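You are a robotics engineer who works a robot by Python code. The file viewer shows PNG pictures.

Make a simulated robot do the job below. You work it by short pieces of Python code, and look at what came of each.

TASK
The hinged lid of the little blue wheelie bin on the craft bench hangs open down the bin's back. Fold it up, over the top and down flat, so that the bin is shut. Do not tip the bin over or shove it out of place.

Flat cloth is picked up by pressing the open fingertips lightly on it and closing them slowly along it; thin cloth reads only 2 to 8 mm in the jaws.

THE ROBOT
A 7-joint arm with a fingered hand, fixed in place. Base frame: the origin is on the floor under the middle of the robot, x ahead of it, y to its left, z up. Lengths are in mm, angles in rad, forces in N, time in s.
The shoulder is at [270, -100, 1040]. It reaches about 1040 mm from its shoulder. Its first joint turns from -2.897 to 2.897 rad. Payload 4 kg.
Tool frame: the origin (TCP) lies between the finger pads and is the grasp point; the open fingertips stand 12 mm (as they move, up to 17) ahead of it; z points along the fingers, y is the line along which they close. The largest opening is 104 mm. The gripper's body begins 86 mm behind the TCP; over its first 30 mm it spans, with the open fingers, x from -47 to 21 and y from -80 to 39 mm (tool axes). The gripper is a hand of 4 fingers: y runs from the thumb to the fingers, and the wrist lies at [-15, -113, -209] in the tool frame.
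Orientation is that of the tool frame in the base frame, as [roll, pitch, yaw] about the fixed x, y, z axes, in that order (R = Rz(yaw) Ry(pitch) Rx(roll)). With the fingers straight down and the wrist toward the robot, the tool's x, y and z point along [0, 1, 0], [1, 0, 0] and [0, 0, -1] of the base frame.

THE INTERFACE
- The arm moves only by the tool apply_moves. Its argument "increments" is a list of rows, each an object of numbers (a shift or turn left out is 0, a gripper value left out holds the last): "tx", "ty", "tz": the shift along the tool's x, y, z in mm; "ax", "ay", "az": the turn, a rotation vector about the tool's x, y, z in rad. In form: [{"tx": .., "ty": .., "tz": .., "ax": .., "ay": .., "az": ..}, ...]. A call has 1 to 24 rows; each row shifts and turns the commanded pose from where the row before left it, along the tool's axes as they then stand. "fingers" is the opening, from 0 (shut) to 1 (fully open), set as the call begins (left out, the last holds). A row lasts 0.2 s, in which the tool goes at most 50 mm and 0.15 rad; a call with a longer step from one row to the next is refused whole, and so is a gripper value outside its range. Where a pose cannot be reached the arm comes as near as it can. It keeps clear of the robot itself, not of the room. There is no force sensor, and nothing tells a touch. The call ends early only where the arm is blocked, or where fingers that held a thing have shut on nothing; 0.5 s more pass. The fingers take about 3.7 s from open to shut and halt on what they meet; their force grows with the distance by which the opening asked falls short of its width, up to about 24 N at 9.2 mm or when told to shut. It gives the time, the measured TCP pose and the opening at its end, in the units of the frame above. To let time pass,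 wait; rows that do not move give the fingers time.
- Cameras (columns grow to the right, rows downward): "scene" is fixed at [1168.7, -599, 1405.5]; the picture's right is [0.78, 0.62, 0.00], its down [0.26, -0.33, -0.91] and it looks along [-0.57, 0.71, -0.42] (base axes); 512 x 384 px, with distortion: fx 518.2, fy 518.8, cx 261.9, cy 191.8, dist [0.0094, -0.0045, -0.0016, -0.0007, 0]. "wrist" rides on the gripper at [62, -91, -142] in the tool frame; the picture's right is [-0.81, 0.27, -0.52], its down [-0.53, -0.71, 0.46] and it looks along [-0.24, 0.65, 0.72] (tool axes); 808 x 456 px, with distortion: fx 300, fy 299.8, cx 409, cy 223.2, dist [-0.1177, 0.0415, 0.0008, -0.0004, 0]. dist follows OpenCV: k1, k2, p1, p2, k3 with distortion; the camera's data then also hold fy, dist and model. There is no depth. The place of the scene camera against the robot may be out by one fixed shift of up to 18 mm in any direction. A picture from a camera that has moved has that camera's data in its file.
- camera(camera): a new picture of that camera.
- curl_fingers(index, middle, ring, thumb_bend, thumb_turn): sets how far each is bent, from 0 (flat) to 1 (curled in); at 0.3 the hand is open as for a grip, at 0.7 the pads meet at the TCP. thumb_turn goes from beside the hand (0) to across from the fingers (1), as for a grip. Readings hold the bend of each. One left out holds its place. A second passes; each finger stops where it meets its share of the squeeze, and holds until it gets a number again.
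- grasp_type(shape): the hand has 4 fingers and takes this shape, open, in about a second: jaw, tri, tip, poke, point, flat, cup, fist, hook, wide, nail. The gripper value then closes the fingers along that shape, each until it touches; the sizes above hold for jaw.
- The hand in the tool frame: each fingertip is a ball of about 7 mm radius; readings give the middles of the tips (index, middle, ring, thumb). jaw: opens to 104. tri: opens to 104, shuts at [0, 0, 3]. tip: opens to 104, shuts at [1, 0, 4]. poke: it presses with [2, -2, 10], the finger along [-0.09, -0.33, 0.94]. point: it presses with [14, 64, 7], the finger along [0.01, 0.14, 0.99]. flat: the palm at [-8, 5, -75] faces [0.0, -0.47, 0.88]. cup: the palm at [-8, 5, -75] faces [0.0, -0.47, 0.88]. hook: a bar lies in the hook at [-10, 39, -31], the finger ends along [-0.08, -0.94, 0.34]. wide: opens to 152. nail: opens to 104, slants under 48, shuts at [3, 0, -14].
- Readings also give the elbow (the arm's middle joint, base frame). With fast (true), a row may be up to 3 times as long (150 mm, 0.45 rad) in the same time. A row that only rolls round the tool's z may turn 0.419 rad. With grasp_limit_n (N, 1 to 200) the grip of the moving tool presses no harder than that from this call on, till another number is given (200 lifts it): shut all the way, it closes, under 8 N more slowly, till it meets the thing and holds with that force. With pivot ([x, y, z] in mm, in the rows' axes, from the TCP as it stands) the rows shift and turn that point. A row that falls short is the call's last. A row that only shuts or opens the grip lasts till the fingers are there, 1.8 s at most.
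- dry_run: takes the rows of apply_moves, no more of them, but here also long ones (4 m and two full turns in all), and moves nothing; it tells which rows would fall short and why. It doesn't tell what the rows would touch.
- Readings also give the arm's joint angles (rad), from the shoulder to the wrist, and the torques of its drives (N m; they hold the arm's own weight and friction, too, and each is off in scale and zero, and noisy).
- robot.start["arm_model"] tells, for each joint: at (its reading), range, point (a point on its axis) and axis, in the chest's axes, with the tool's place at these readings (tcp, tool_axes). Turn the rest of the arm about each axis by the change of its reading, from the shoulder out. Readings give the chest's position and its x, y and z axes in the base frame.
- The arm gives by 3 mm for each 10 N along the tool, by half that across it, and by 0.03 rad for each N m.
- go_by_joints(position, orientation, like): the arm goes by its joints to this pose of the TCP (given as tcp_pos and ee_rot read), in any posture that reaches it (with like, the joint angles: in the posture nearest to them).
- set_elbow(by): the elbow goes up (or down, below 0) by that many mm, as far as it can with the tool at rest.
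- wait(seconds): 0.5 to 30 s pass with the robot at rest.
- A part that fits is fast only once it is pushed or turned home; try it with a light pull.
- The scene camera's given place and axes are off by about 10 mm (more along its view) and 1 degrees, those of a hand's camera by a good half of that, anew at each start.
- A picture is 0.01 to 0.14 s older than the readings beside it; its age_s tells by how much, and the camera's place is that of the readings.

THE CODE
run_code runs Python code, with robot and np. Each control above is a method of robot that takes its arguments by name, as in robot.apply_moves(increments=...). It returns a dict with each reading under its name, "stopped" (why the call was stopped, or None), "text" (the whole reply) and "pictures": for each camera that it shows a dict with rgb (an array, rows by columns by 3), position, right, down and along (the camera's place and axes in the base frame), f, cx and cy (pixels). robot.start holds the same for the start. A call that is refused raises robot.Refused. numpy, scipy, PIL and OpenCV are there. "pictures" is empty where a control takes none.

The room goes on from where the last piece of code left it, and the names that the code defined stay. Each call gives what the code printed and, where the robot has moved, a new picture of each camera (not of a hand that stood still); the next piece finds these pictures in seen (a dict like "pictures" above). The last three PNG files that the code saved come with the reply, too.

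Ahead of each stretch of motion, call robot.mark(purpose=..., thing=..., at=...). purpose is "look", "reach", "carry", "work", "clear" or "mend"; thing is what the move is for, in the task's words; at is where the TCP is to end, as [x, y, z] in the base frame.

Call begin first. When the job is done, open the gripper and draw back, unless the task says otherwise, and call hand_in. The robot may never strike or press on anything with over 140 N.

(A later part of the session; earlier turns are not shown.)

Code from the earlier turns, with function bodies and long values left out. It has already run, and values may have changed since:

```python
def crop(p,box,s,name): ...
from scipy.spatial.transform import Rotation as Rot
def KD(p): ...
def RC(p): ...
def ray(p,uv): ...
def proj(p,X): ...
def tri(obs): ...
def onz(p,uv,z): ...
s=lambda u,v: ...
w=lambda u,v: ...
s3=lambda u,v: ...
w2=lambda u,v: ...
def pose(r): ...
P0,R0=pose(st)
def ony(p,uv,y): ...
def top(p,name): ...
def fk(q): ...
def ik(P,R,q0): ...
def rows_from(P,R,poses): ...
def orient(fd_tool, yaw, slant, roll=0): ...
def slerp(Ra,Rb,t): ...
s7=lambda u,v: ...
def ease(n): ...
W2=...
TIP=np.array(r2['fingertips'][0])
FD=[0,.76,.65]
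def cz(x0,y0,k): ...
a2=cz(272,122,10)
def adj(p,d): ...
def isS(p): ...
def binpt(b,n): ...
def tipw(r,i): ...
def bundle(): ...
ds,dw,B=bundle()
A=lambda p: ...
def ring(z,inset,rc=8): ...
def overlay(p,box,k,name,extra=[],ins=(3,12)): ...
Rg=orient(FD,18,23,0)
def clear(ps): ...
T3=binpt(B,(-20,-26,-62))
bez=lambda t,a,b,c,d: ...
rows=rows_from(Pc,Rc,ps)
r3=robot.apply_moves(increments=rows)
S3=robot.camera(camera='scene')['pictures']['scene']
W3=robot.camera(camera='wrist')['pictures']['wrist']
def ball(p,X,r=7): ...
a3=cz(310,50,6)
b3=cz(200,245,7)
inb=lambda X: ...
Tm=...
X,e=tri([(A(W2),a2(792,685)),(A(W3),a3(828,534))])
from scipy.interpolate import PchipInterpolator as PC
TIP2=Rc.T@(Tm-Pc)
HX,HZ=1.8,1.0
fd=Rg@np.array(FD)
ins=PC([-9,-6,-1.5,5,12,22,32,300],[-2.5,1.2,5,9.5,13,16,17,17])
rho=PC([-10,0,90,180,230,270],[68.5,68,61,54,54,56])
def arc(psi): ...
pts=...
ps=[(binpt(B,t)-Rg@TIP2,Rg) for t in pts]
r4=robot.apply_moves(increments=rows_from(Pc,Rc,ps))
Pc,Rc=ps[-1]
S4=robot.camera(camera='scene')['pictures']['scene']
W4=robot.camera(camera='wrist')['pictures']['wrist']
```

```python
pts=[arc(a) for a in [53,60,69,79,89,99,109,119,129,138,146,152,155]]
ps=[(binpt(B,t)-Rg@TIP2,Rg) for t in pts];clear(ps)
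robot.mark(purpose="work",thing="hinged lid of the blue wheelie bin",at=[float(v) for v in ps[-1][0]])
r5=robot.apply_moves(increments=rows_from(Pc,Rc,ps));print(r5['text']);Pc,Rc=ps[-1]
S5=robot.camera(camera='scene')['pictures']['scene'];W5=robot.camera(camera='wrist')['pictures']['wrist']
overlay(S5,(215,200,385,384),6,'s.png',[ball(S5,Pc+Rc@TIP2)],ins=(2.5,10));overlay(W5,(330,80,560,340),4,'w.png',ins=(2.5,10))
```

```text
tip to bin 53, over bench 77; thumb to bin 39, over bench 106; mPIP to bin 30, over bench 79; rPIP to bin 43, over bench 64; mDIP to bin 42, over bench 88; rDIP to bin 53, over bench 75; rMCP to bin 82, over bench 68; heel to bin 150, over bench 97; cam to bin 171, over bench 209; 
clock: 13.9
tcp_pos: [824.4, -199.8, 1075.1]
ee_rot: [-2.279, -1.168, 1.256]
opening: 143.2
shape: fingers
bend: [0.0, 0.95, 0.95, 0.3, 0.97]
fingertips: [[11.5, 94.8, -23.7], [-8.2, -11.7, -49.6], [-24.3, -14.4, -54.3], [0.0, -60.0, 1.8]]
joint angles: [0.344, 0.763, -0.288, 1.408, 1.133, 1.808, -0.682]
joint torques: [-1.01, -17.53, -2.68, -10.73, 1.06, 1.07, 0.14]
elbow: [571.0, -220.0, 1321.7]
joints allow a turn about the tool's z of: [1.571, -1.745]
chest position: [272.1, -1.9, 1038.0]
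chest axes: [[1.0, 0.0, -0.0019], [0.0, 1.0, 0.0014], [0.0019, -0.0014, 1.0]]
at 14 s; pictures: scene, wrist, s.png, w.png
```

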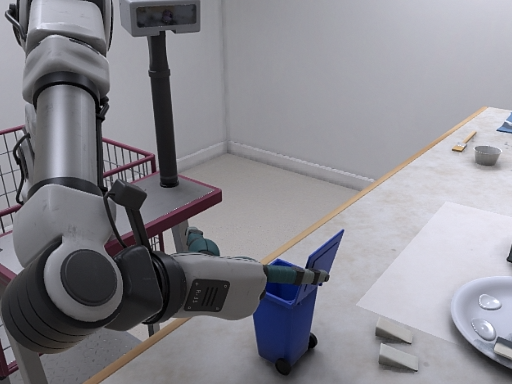

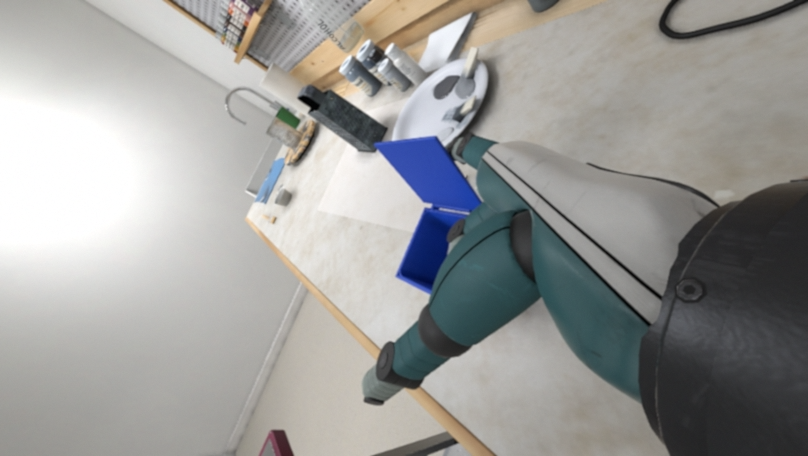

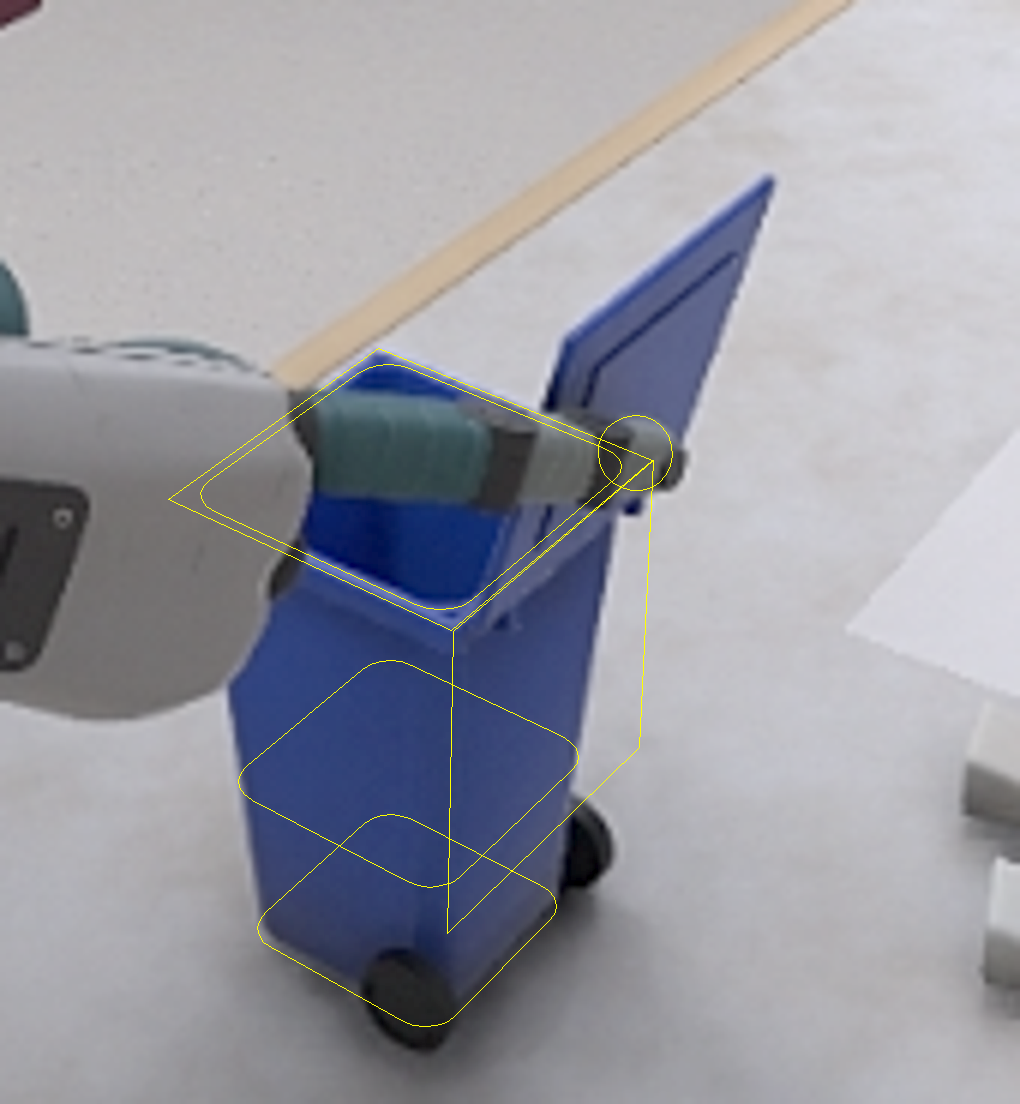

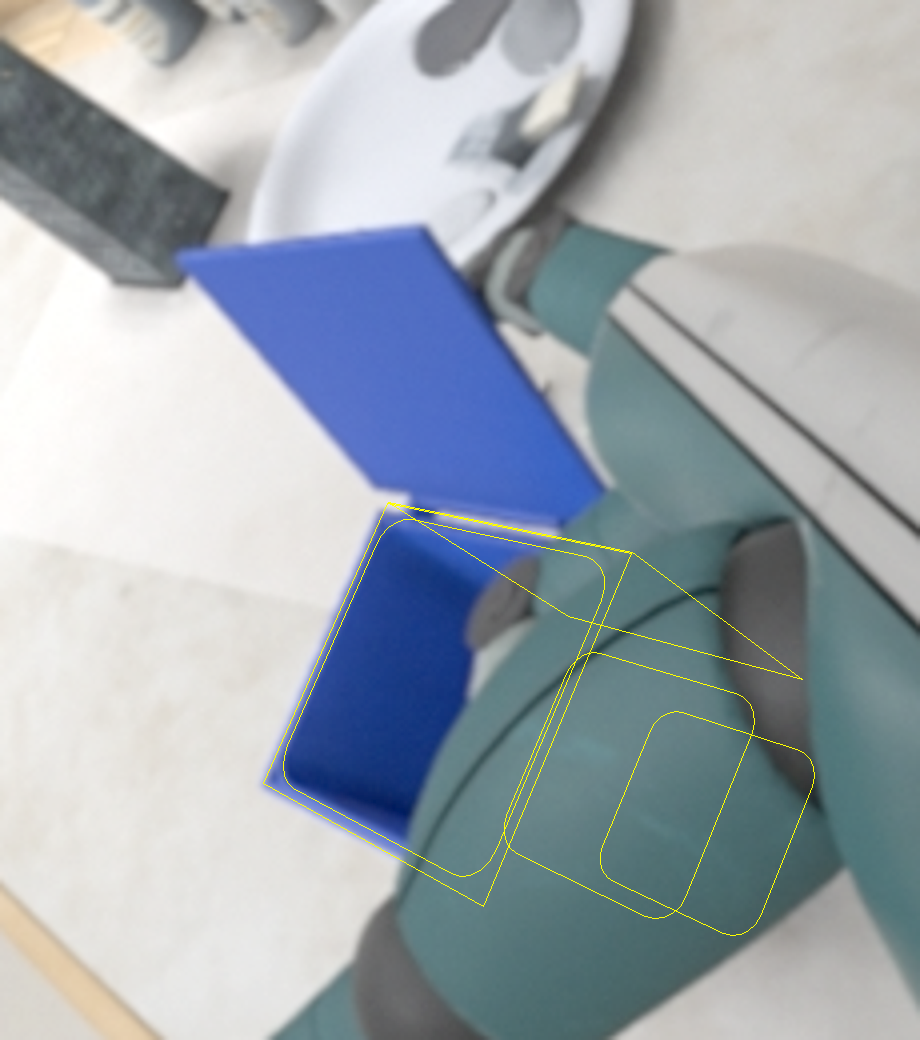

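```python
pts=[arc(a) for a in [158,163,169,175,181,188,195,201,205]]
ps=[(binpt(B,t)-Rg@TIP2,Rg) for t in pts];clear(ps)
robot.mark(purpose="work",thing="hinged lid of the blue wheelie bin",at=[float(v) for v in ps[-1][0]])
r6=robot.apply_moves(increments=rows_from(Pc,Rc,ps));print(r6['text']);Pc,Rc=ps[-1]
S6=robot.camera(camera='scene')['pictures']['scene'];W6=robot.camera(camera='wrist')['pictures']['wrist']
overlay(S6,(215,200,385,384),6,'s.png',[ball(S6,Pc+Rc@TIP2)],ins=(2.5,10));overlay(W6,(330,80,560,340),4,'w.png',ins=(2.5,10))
```

```text
tip to bin 45, over bench 164; thumb to bin 96, over bench 193; mPIP to bin 56, over bench 167; rPIP to bin 54, over bench 152; mDIP to bin 72, over bench 175; rDIP to bin 70, over bench 162; rMCP to bin 86, over bench 155; heel to bin 163, over bench 184; cam to bin 230, over bench 296; 
clock: 16.2
tcp_pos: [777.2, -198.9, 1073.7]
ee_rot: [-2.279, -1.168, 1.256]
opening: 143.2
shape: fingers
bend: [0.0, 0.95, 0.95, 0.3, 0.97]
fingertips: [[11.5, 94.8, -23.7], [-8.2, -11.7, -49.6], [-24.3, -14.4, -54.3], [0.0, -60.0, 1.8]]
joint angles: [0.356, 0.681, -0.298, 1.569, 1.084, 1.789, -0.771]
joint torques: [0.08, -16.18, -2.59, -9.62, 0.93, 1.11, 0.09]
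elbow: [544.4, -214.6, 1347.4]
joints allow a turn about the tool's z of: [1.745, -2.094]
chest position: [272.1, -1.9, 1038.0]
chest axes: [[1.0, 0.0, -0.0019], [0.0, 1.0, 0.0014], [0.0019, -0.0014, 1.0]]
at 16 s; pictures: scene, wrist, s.png, w.png
```

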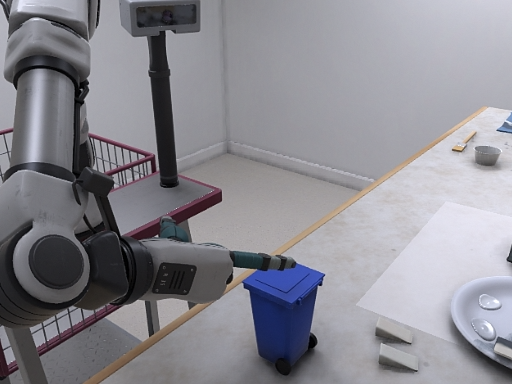

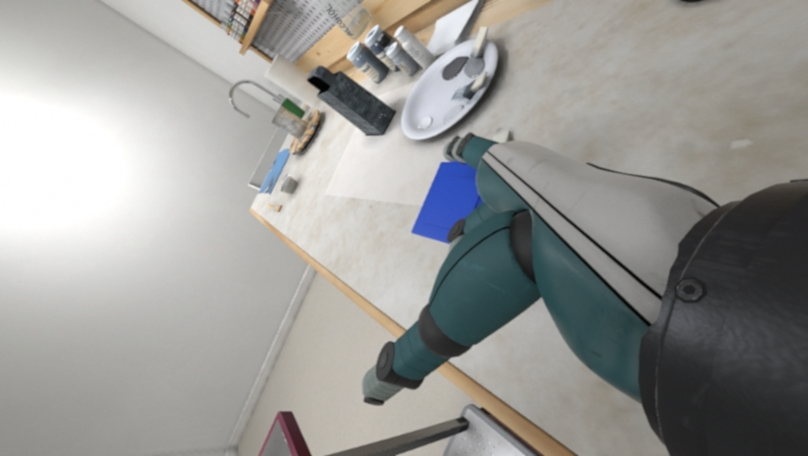

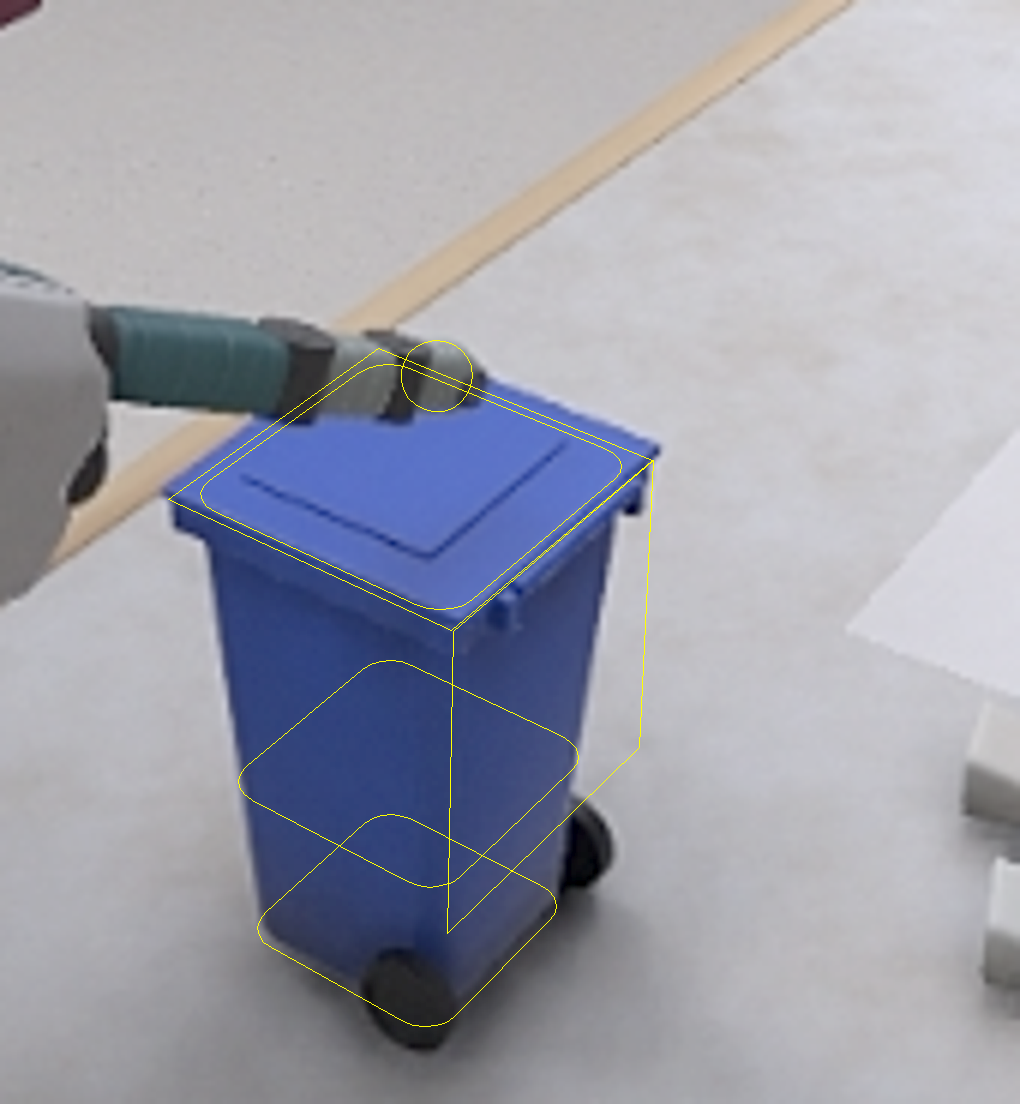

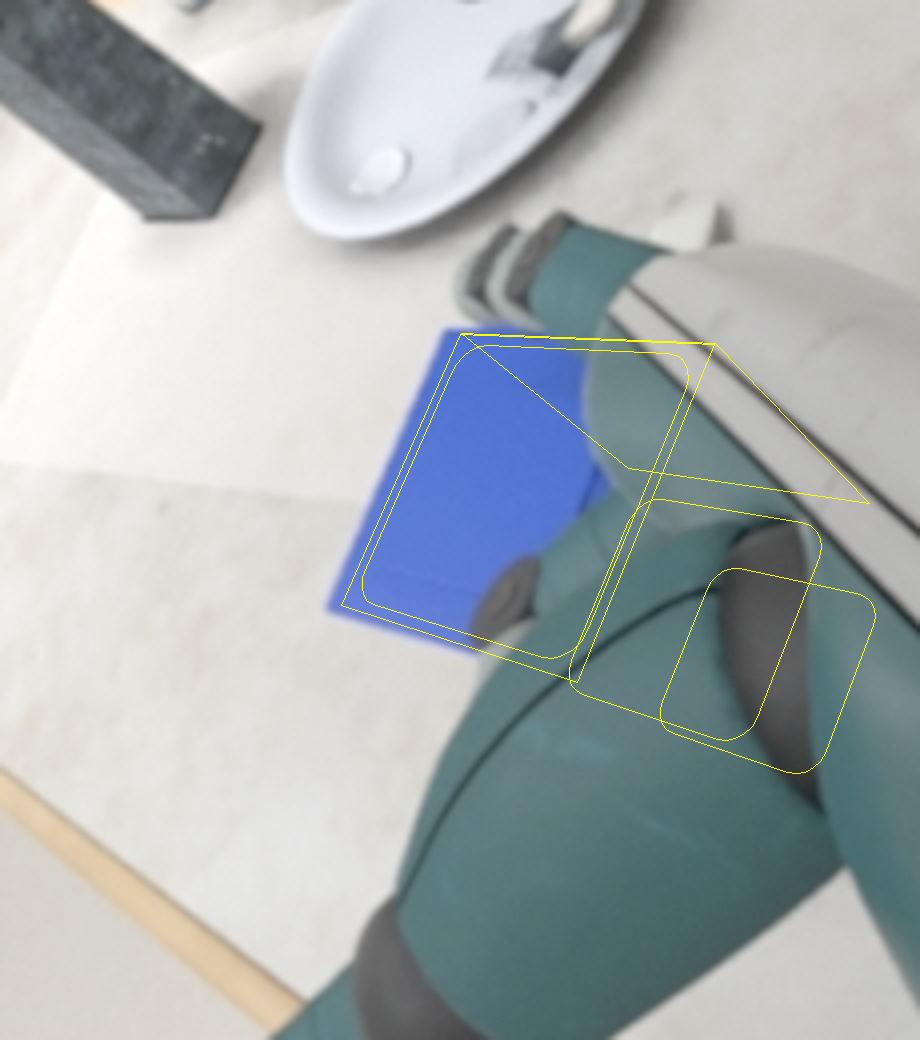

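```python
Pe=Pc+np.array([-70,-50,80.]);Re=slerp(Rc,R0,.2)
ps=[(Pc+(Pe-Pc)*t,slerp(Rc,Re,t)) for t in ease(8)];clear(ps)
robot.mark(purpose="clear",thing="blue wheelie bin",at=[float(v) for v in Pe])
r7=robot.apply_moves(increments=rows_from(Pc,Rc,ps),fingers=1);print(r7['text']);Pc,Rc=ps[-1]
S7=robot.camera(camera='scene')['pictures']['scene'];W7=robot.camera(camera='wrist')['pictures']['wrist']
crop(S7,(225,245,345,384),8,'s.png')
c=proj(A(W7),binpt(B,(-36,37,-30)))[0].astype(int);box=(int(c[0])-80,int(c[1])-80,int(c[0])+80,int(c[1])+80);print(box);crop(W7,box,6,'w.png')
overlay(S7,(225,245,345,384),8,'s2.png',[np.array([binpt(B,t) for t in [(0,0,2.5),(0,B[5],2.5),(-B[4]-1,B[5],2.5),(-B[4]-1,0,2.5)]])],ins=(2.5,10))
```

```text
tip to bin 49, over bench 168; thumb to bin 126, over bench 197; mPIP to bin 61, over bench 170; rPIP to bin 59, over bench 156; mDIP to bin 79, over bench 179; rDIP to bin 78, over bench 166; rMCP to bin 90, over bench 160; heel to bin 167, over bench 189; cam to bin 235, over bench 301; 
clock: 18.2
tcp_pos: [705.4, -248.9, 1154.3]
ee_rot: [-2.6, -0.951, 1.495]
opening: 97.0
shape: jaw
bend: [0.31, 0.3, 0.3, 0.33, 0.97]
fingertips: [[6.7, 58.3, 2.9], [-11.4, 58.3, 4.2], [-27.9, 59.7, -0.1], [-1.0, -59.0, 2.1]]
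joint angles: [0.372, 0.419, -0.417, 1.646, 0.916, 1.749, -0.82]
joint torques: [0.17, -12.62, -2.85, -11.3, 1.06, 1.06, 0.07]
elbow: [455.1, -191.1, 1414.1]
joints allow a turn about the tool's z of: [1.92, -2.094]
chest position: [272.0, -1.9, 1038.1]
chest axes: [[1.0, 0.0, -0.0017], [0.0, 1.0, 0.0014], [0.0017, -0.0014, 1.0]]
(382, 110, 542, 270)
at 18 s; pictures: scene, wrist, s.png, w.png, s2.png
```

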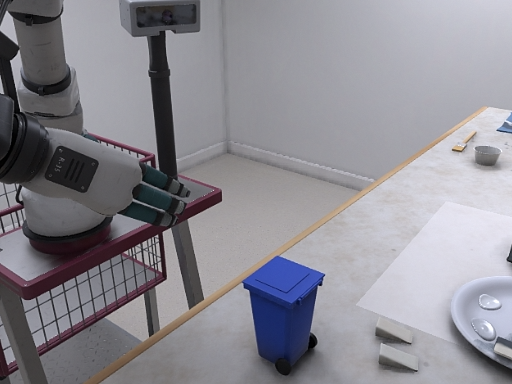

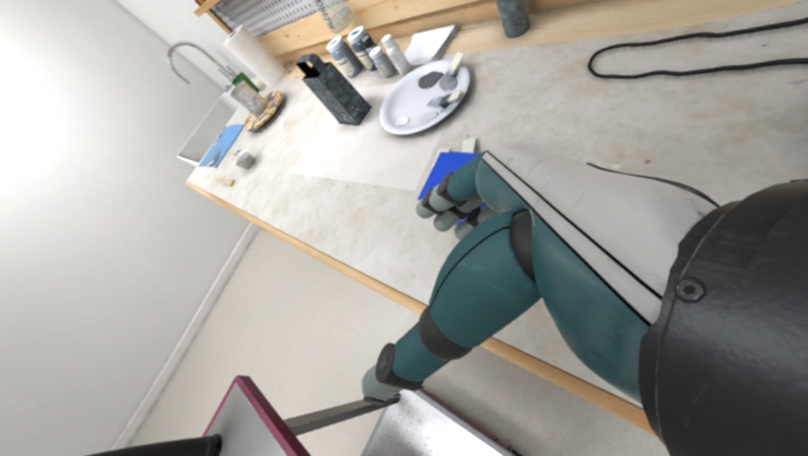

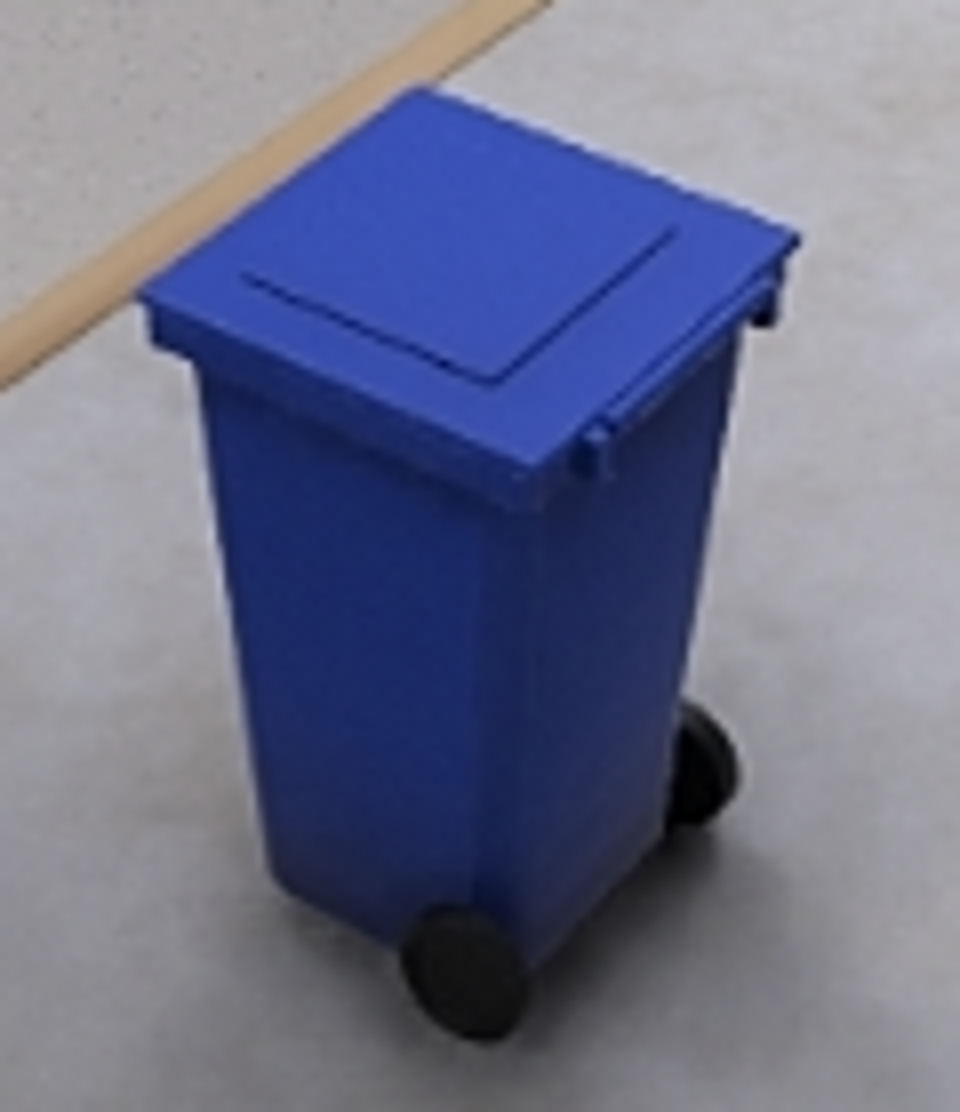

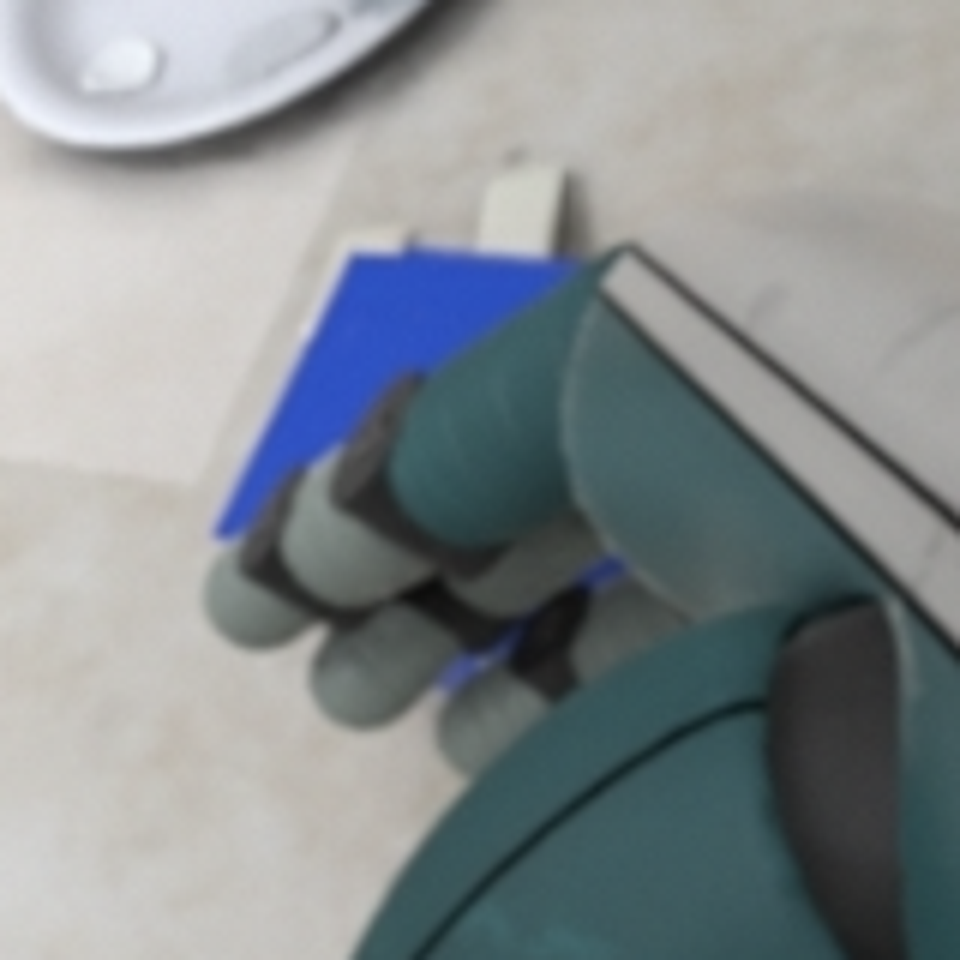

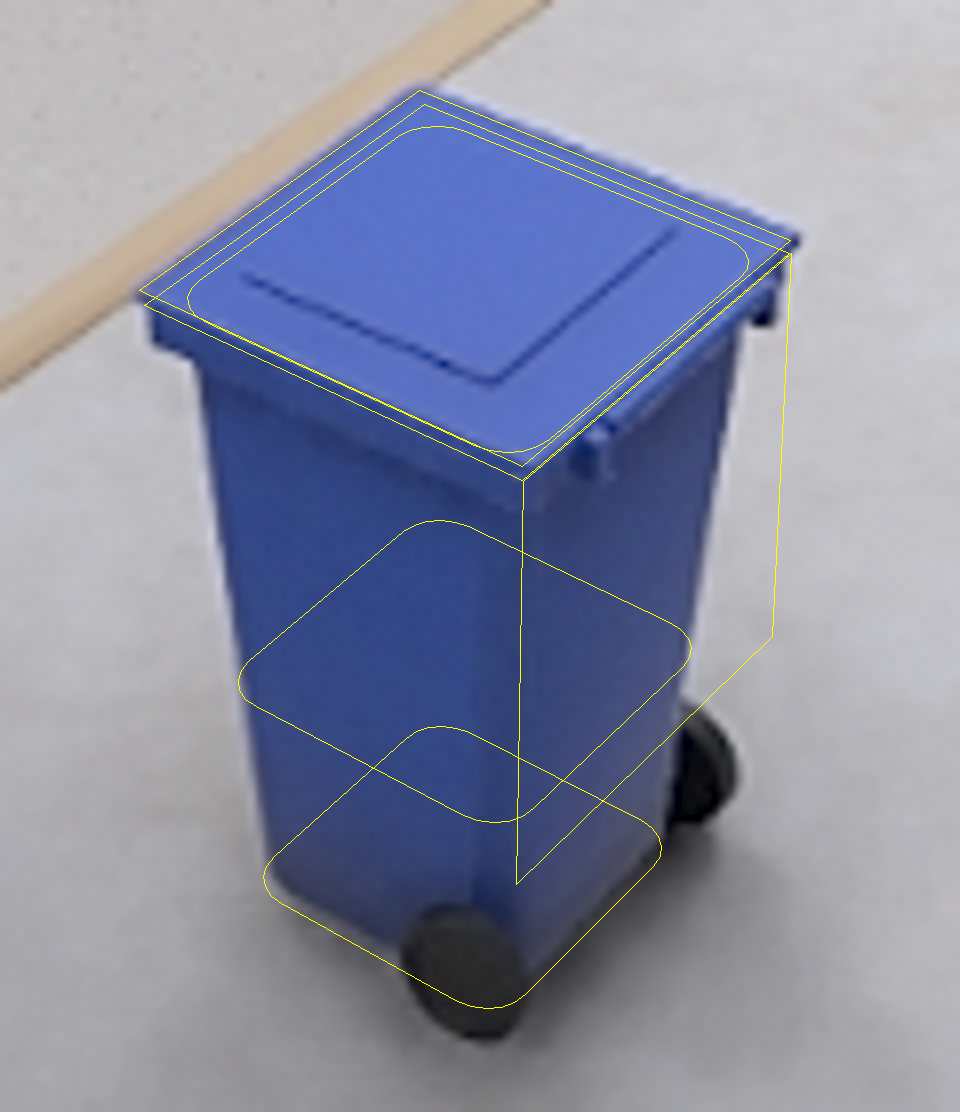

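Request:
hand_in()

```text
Handed in.
```

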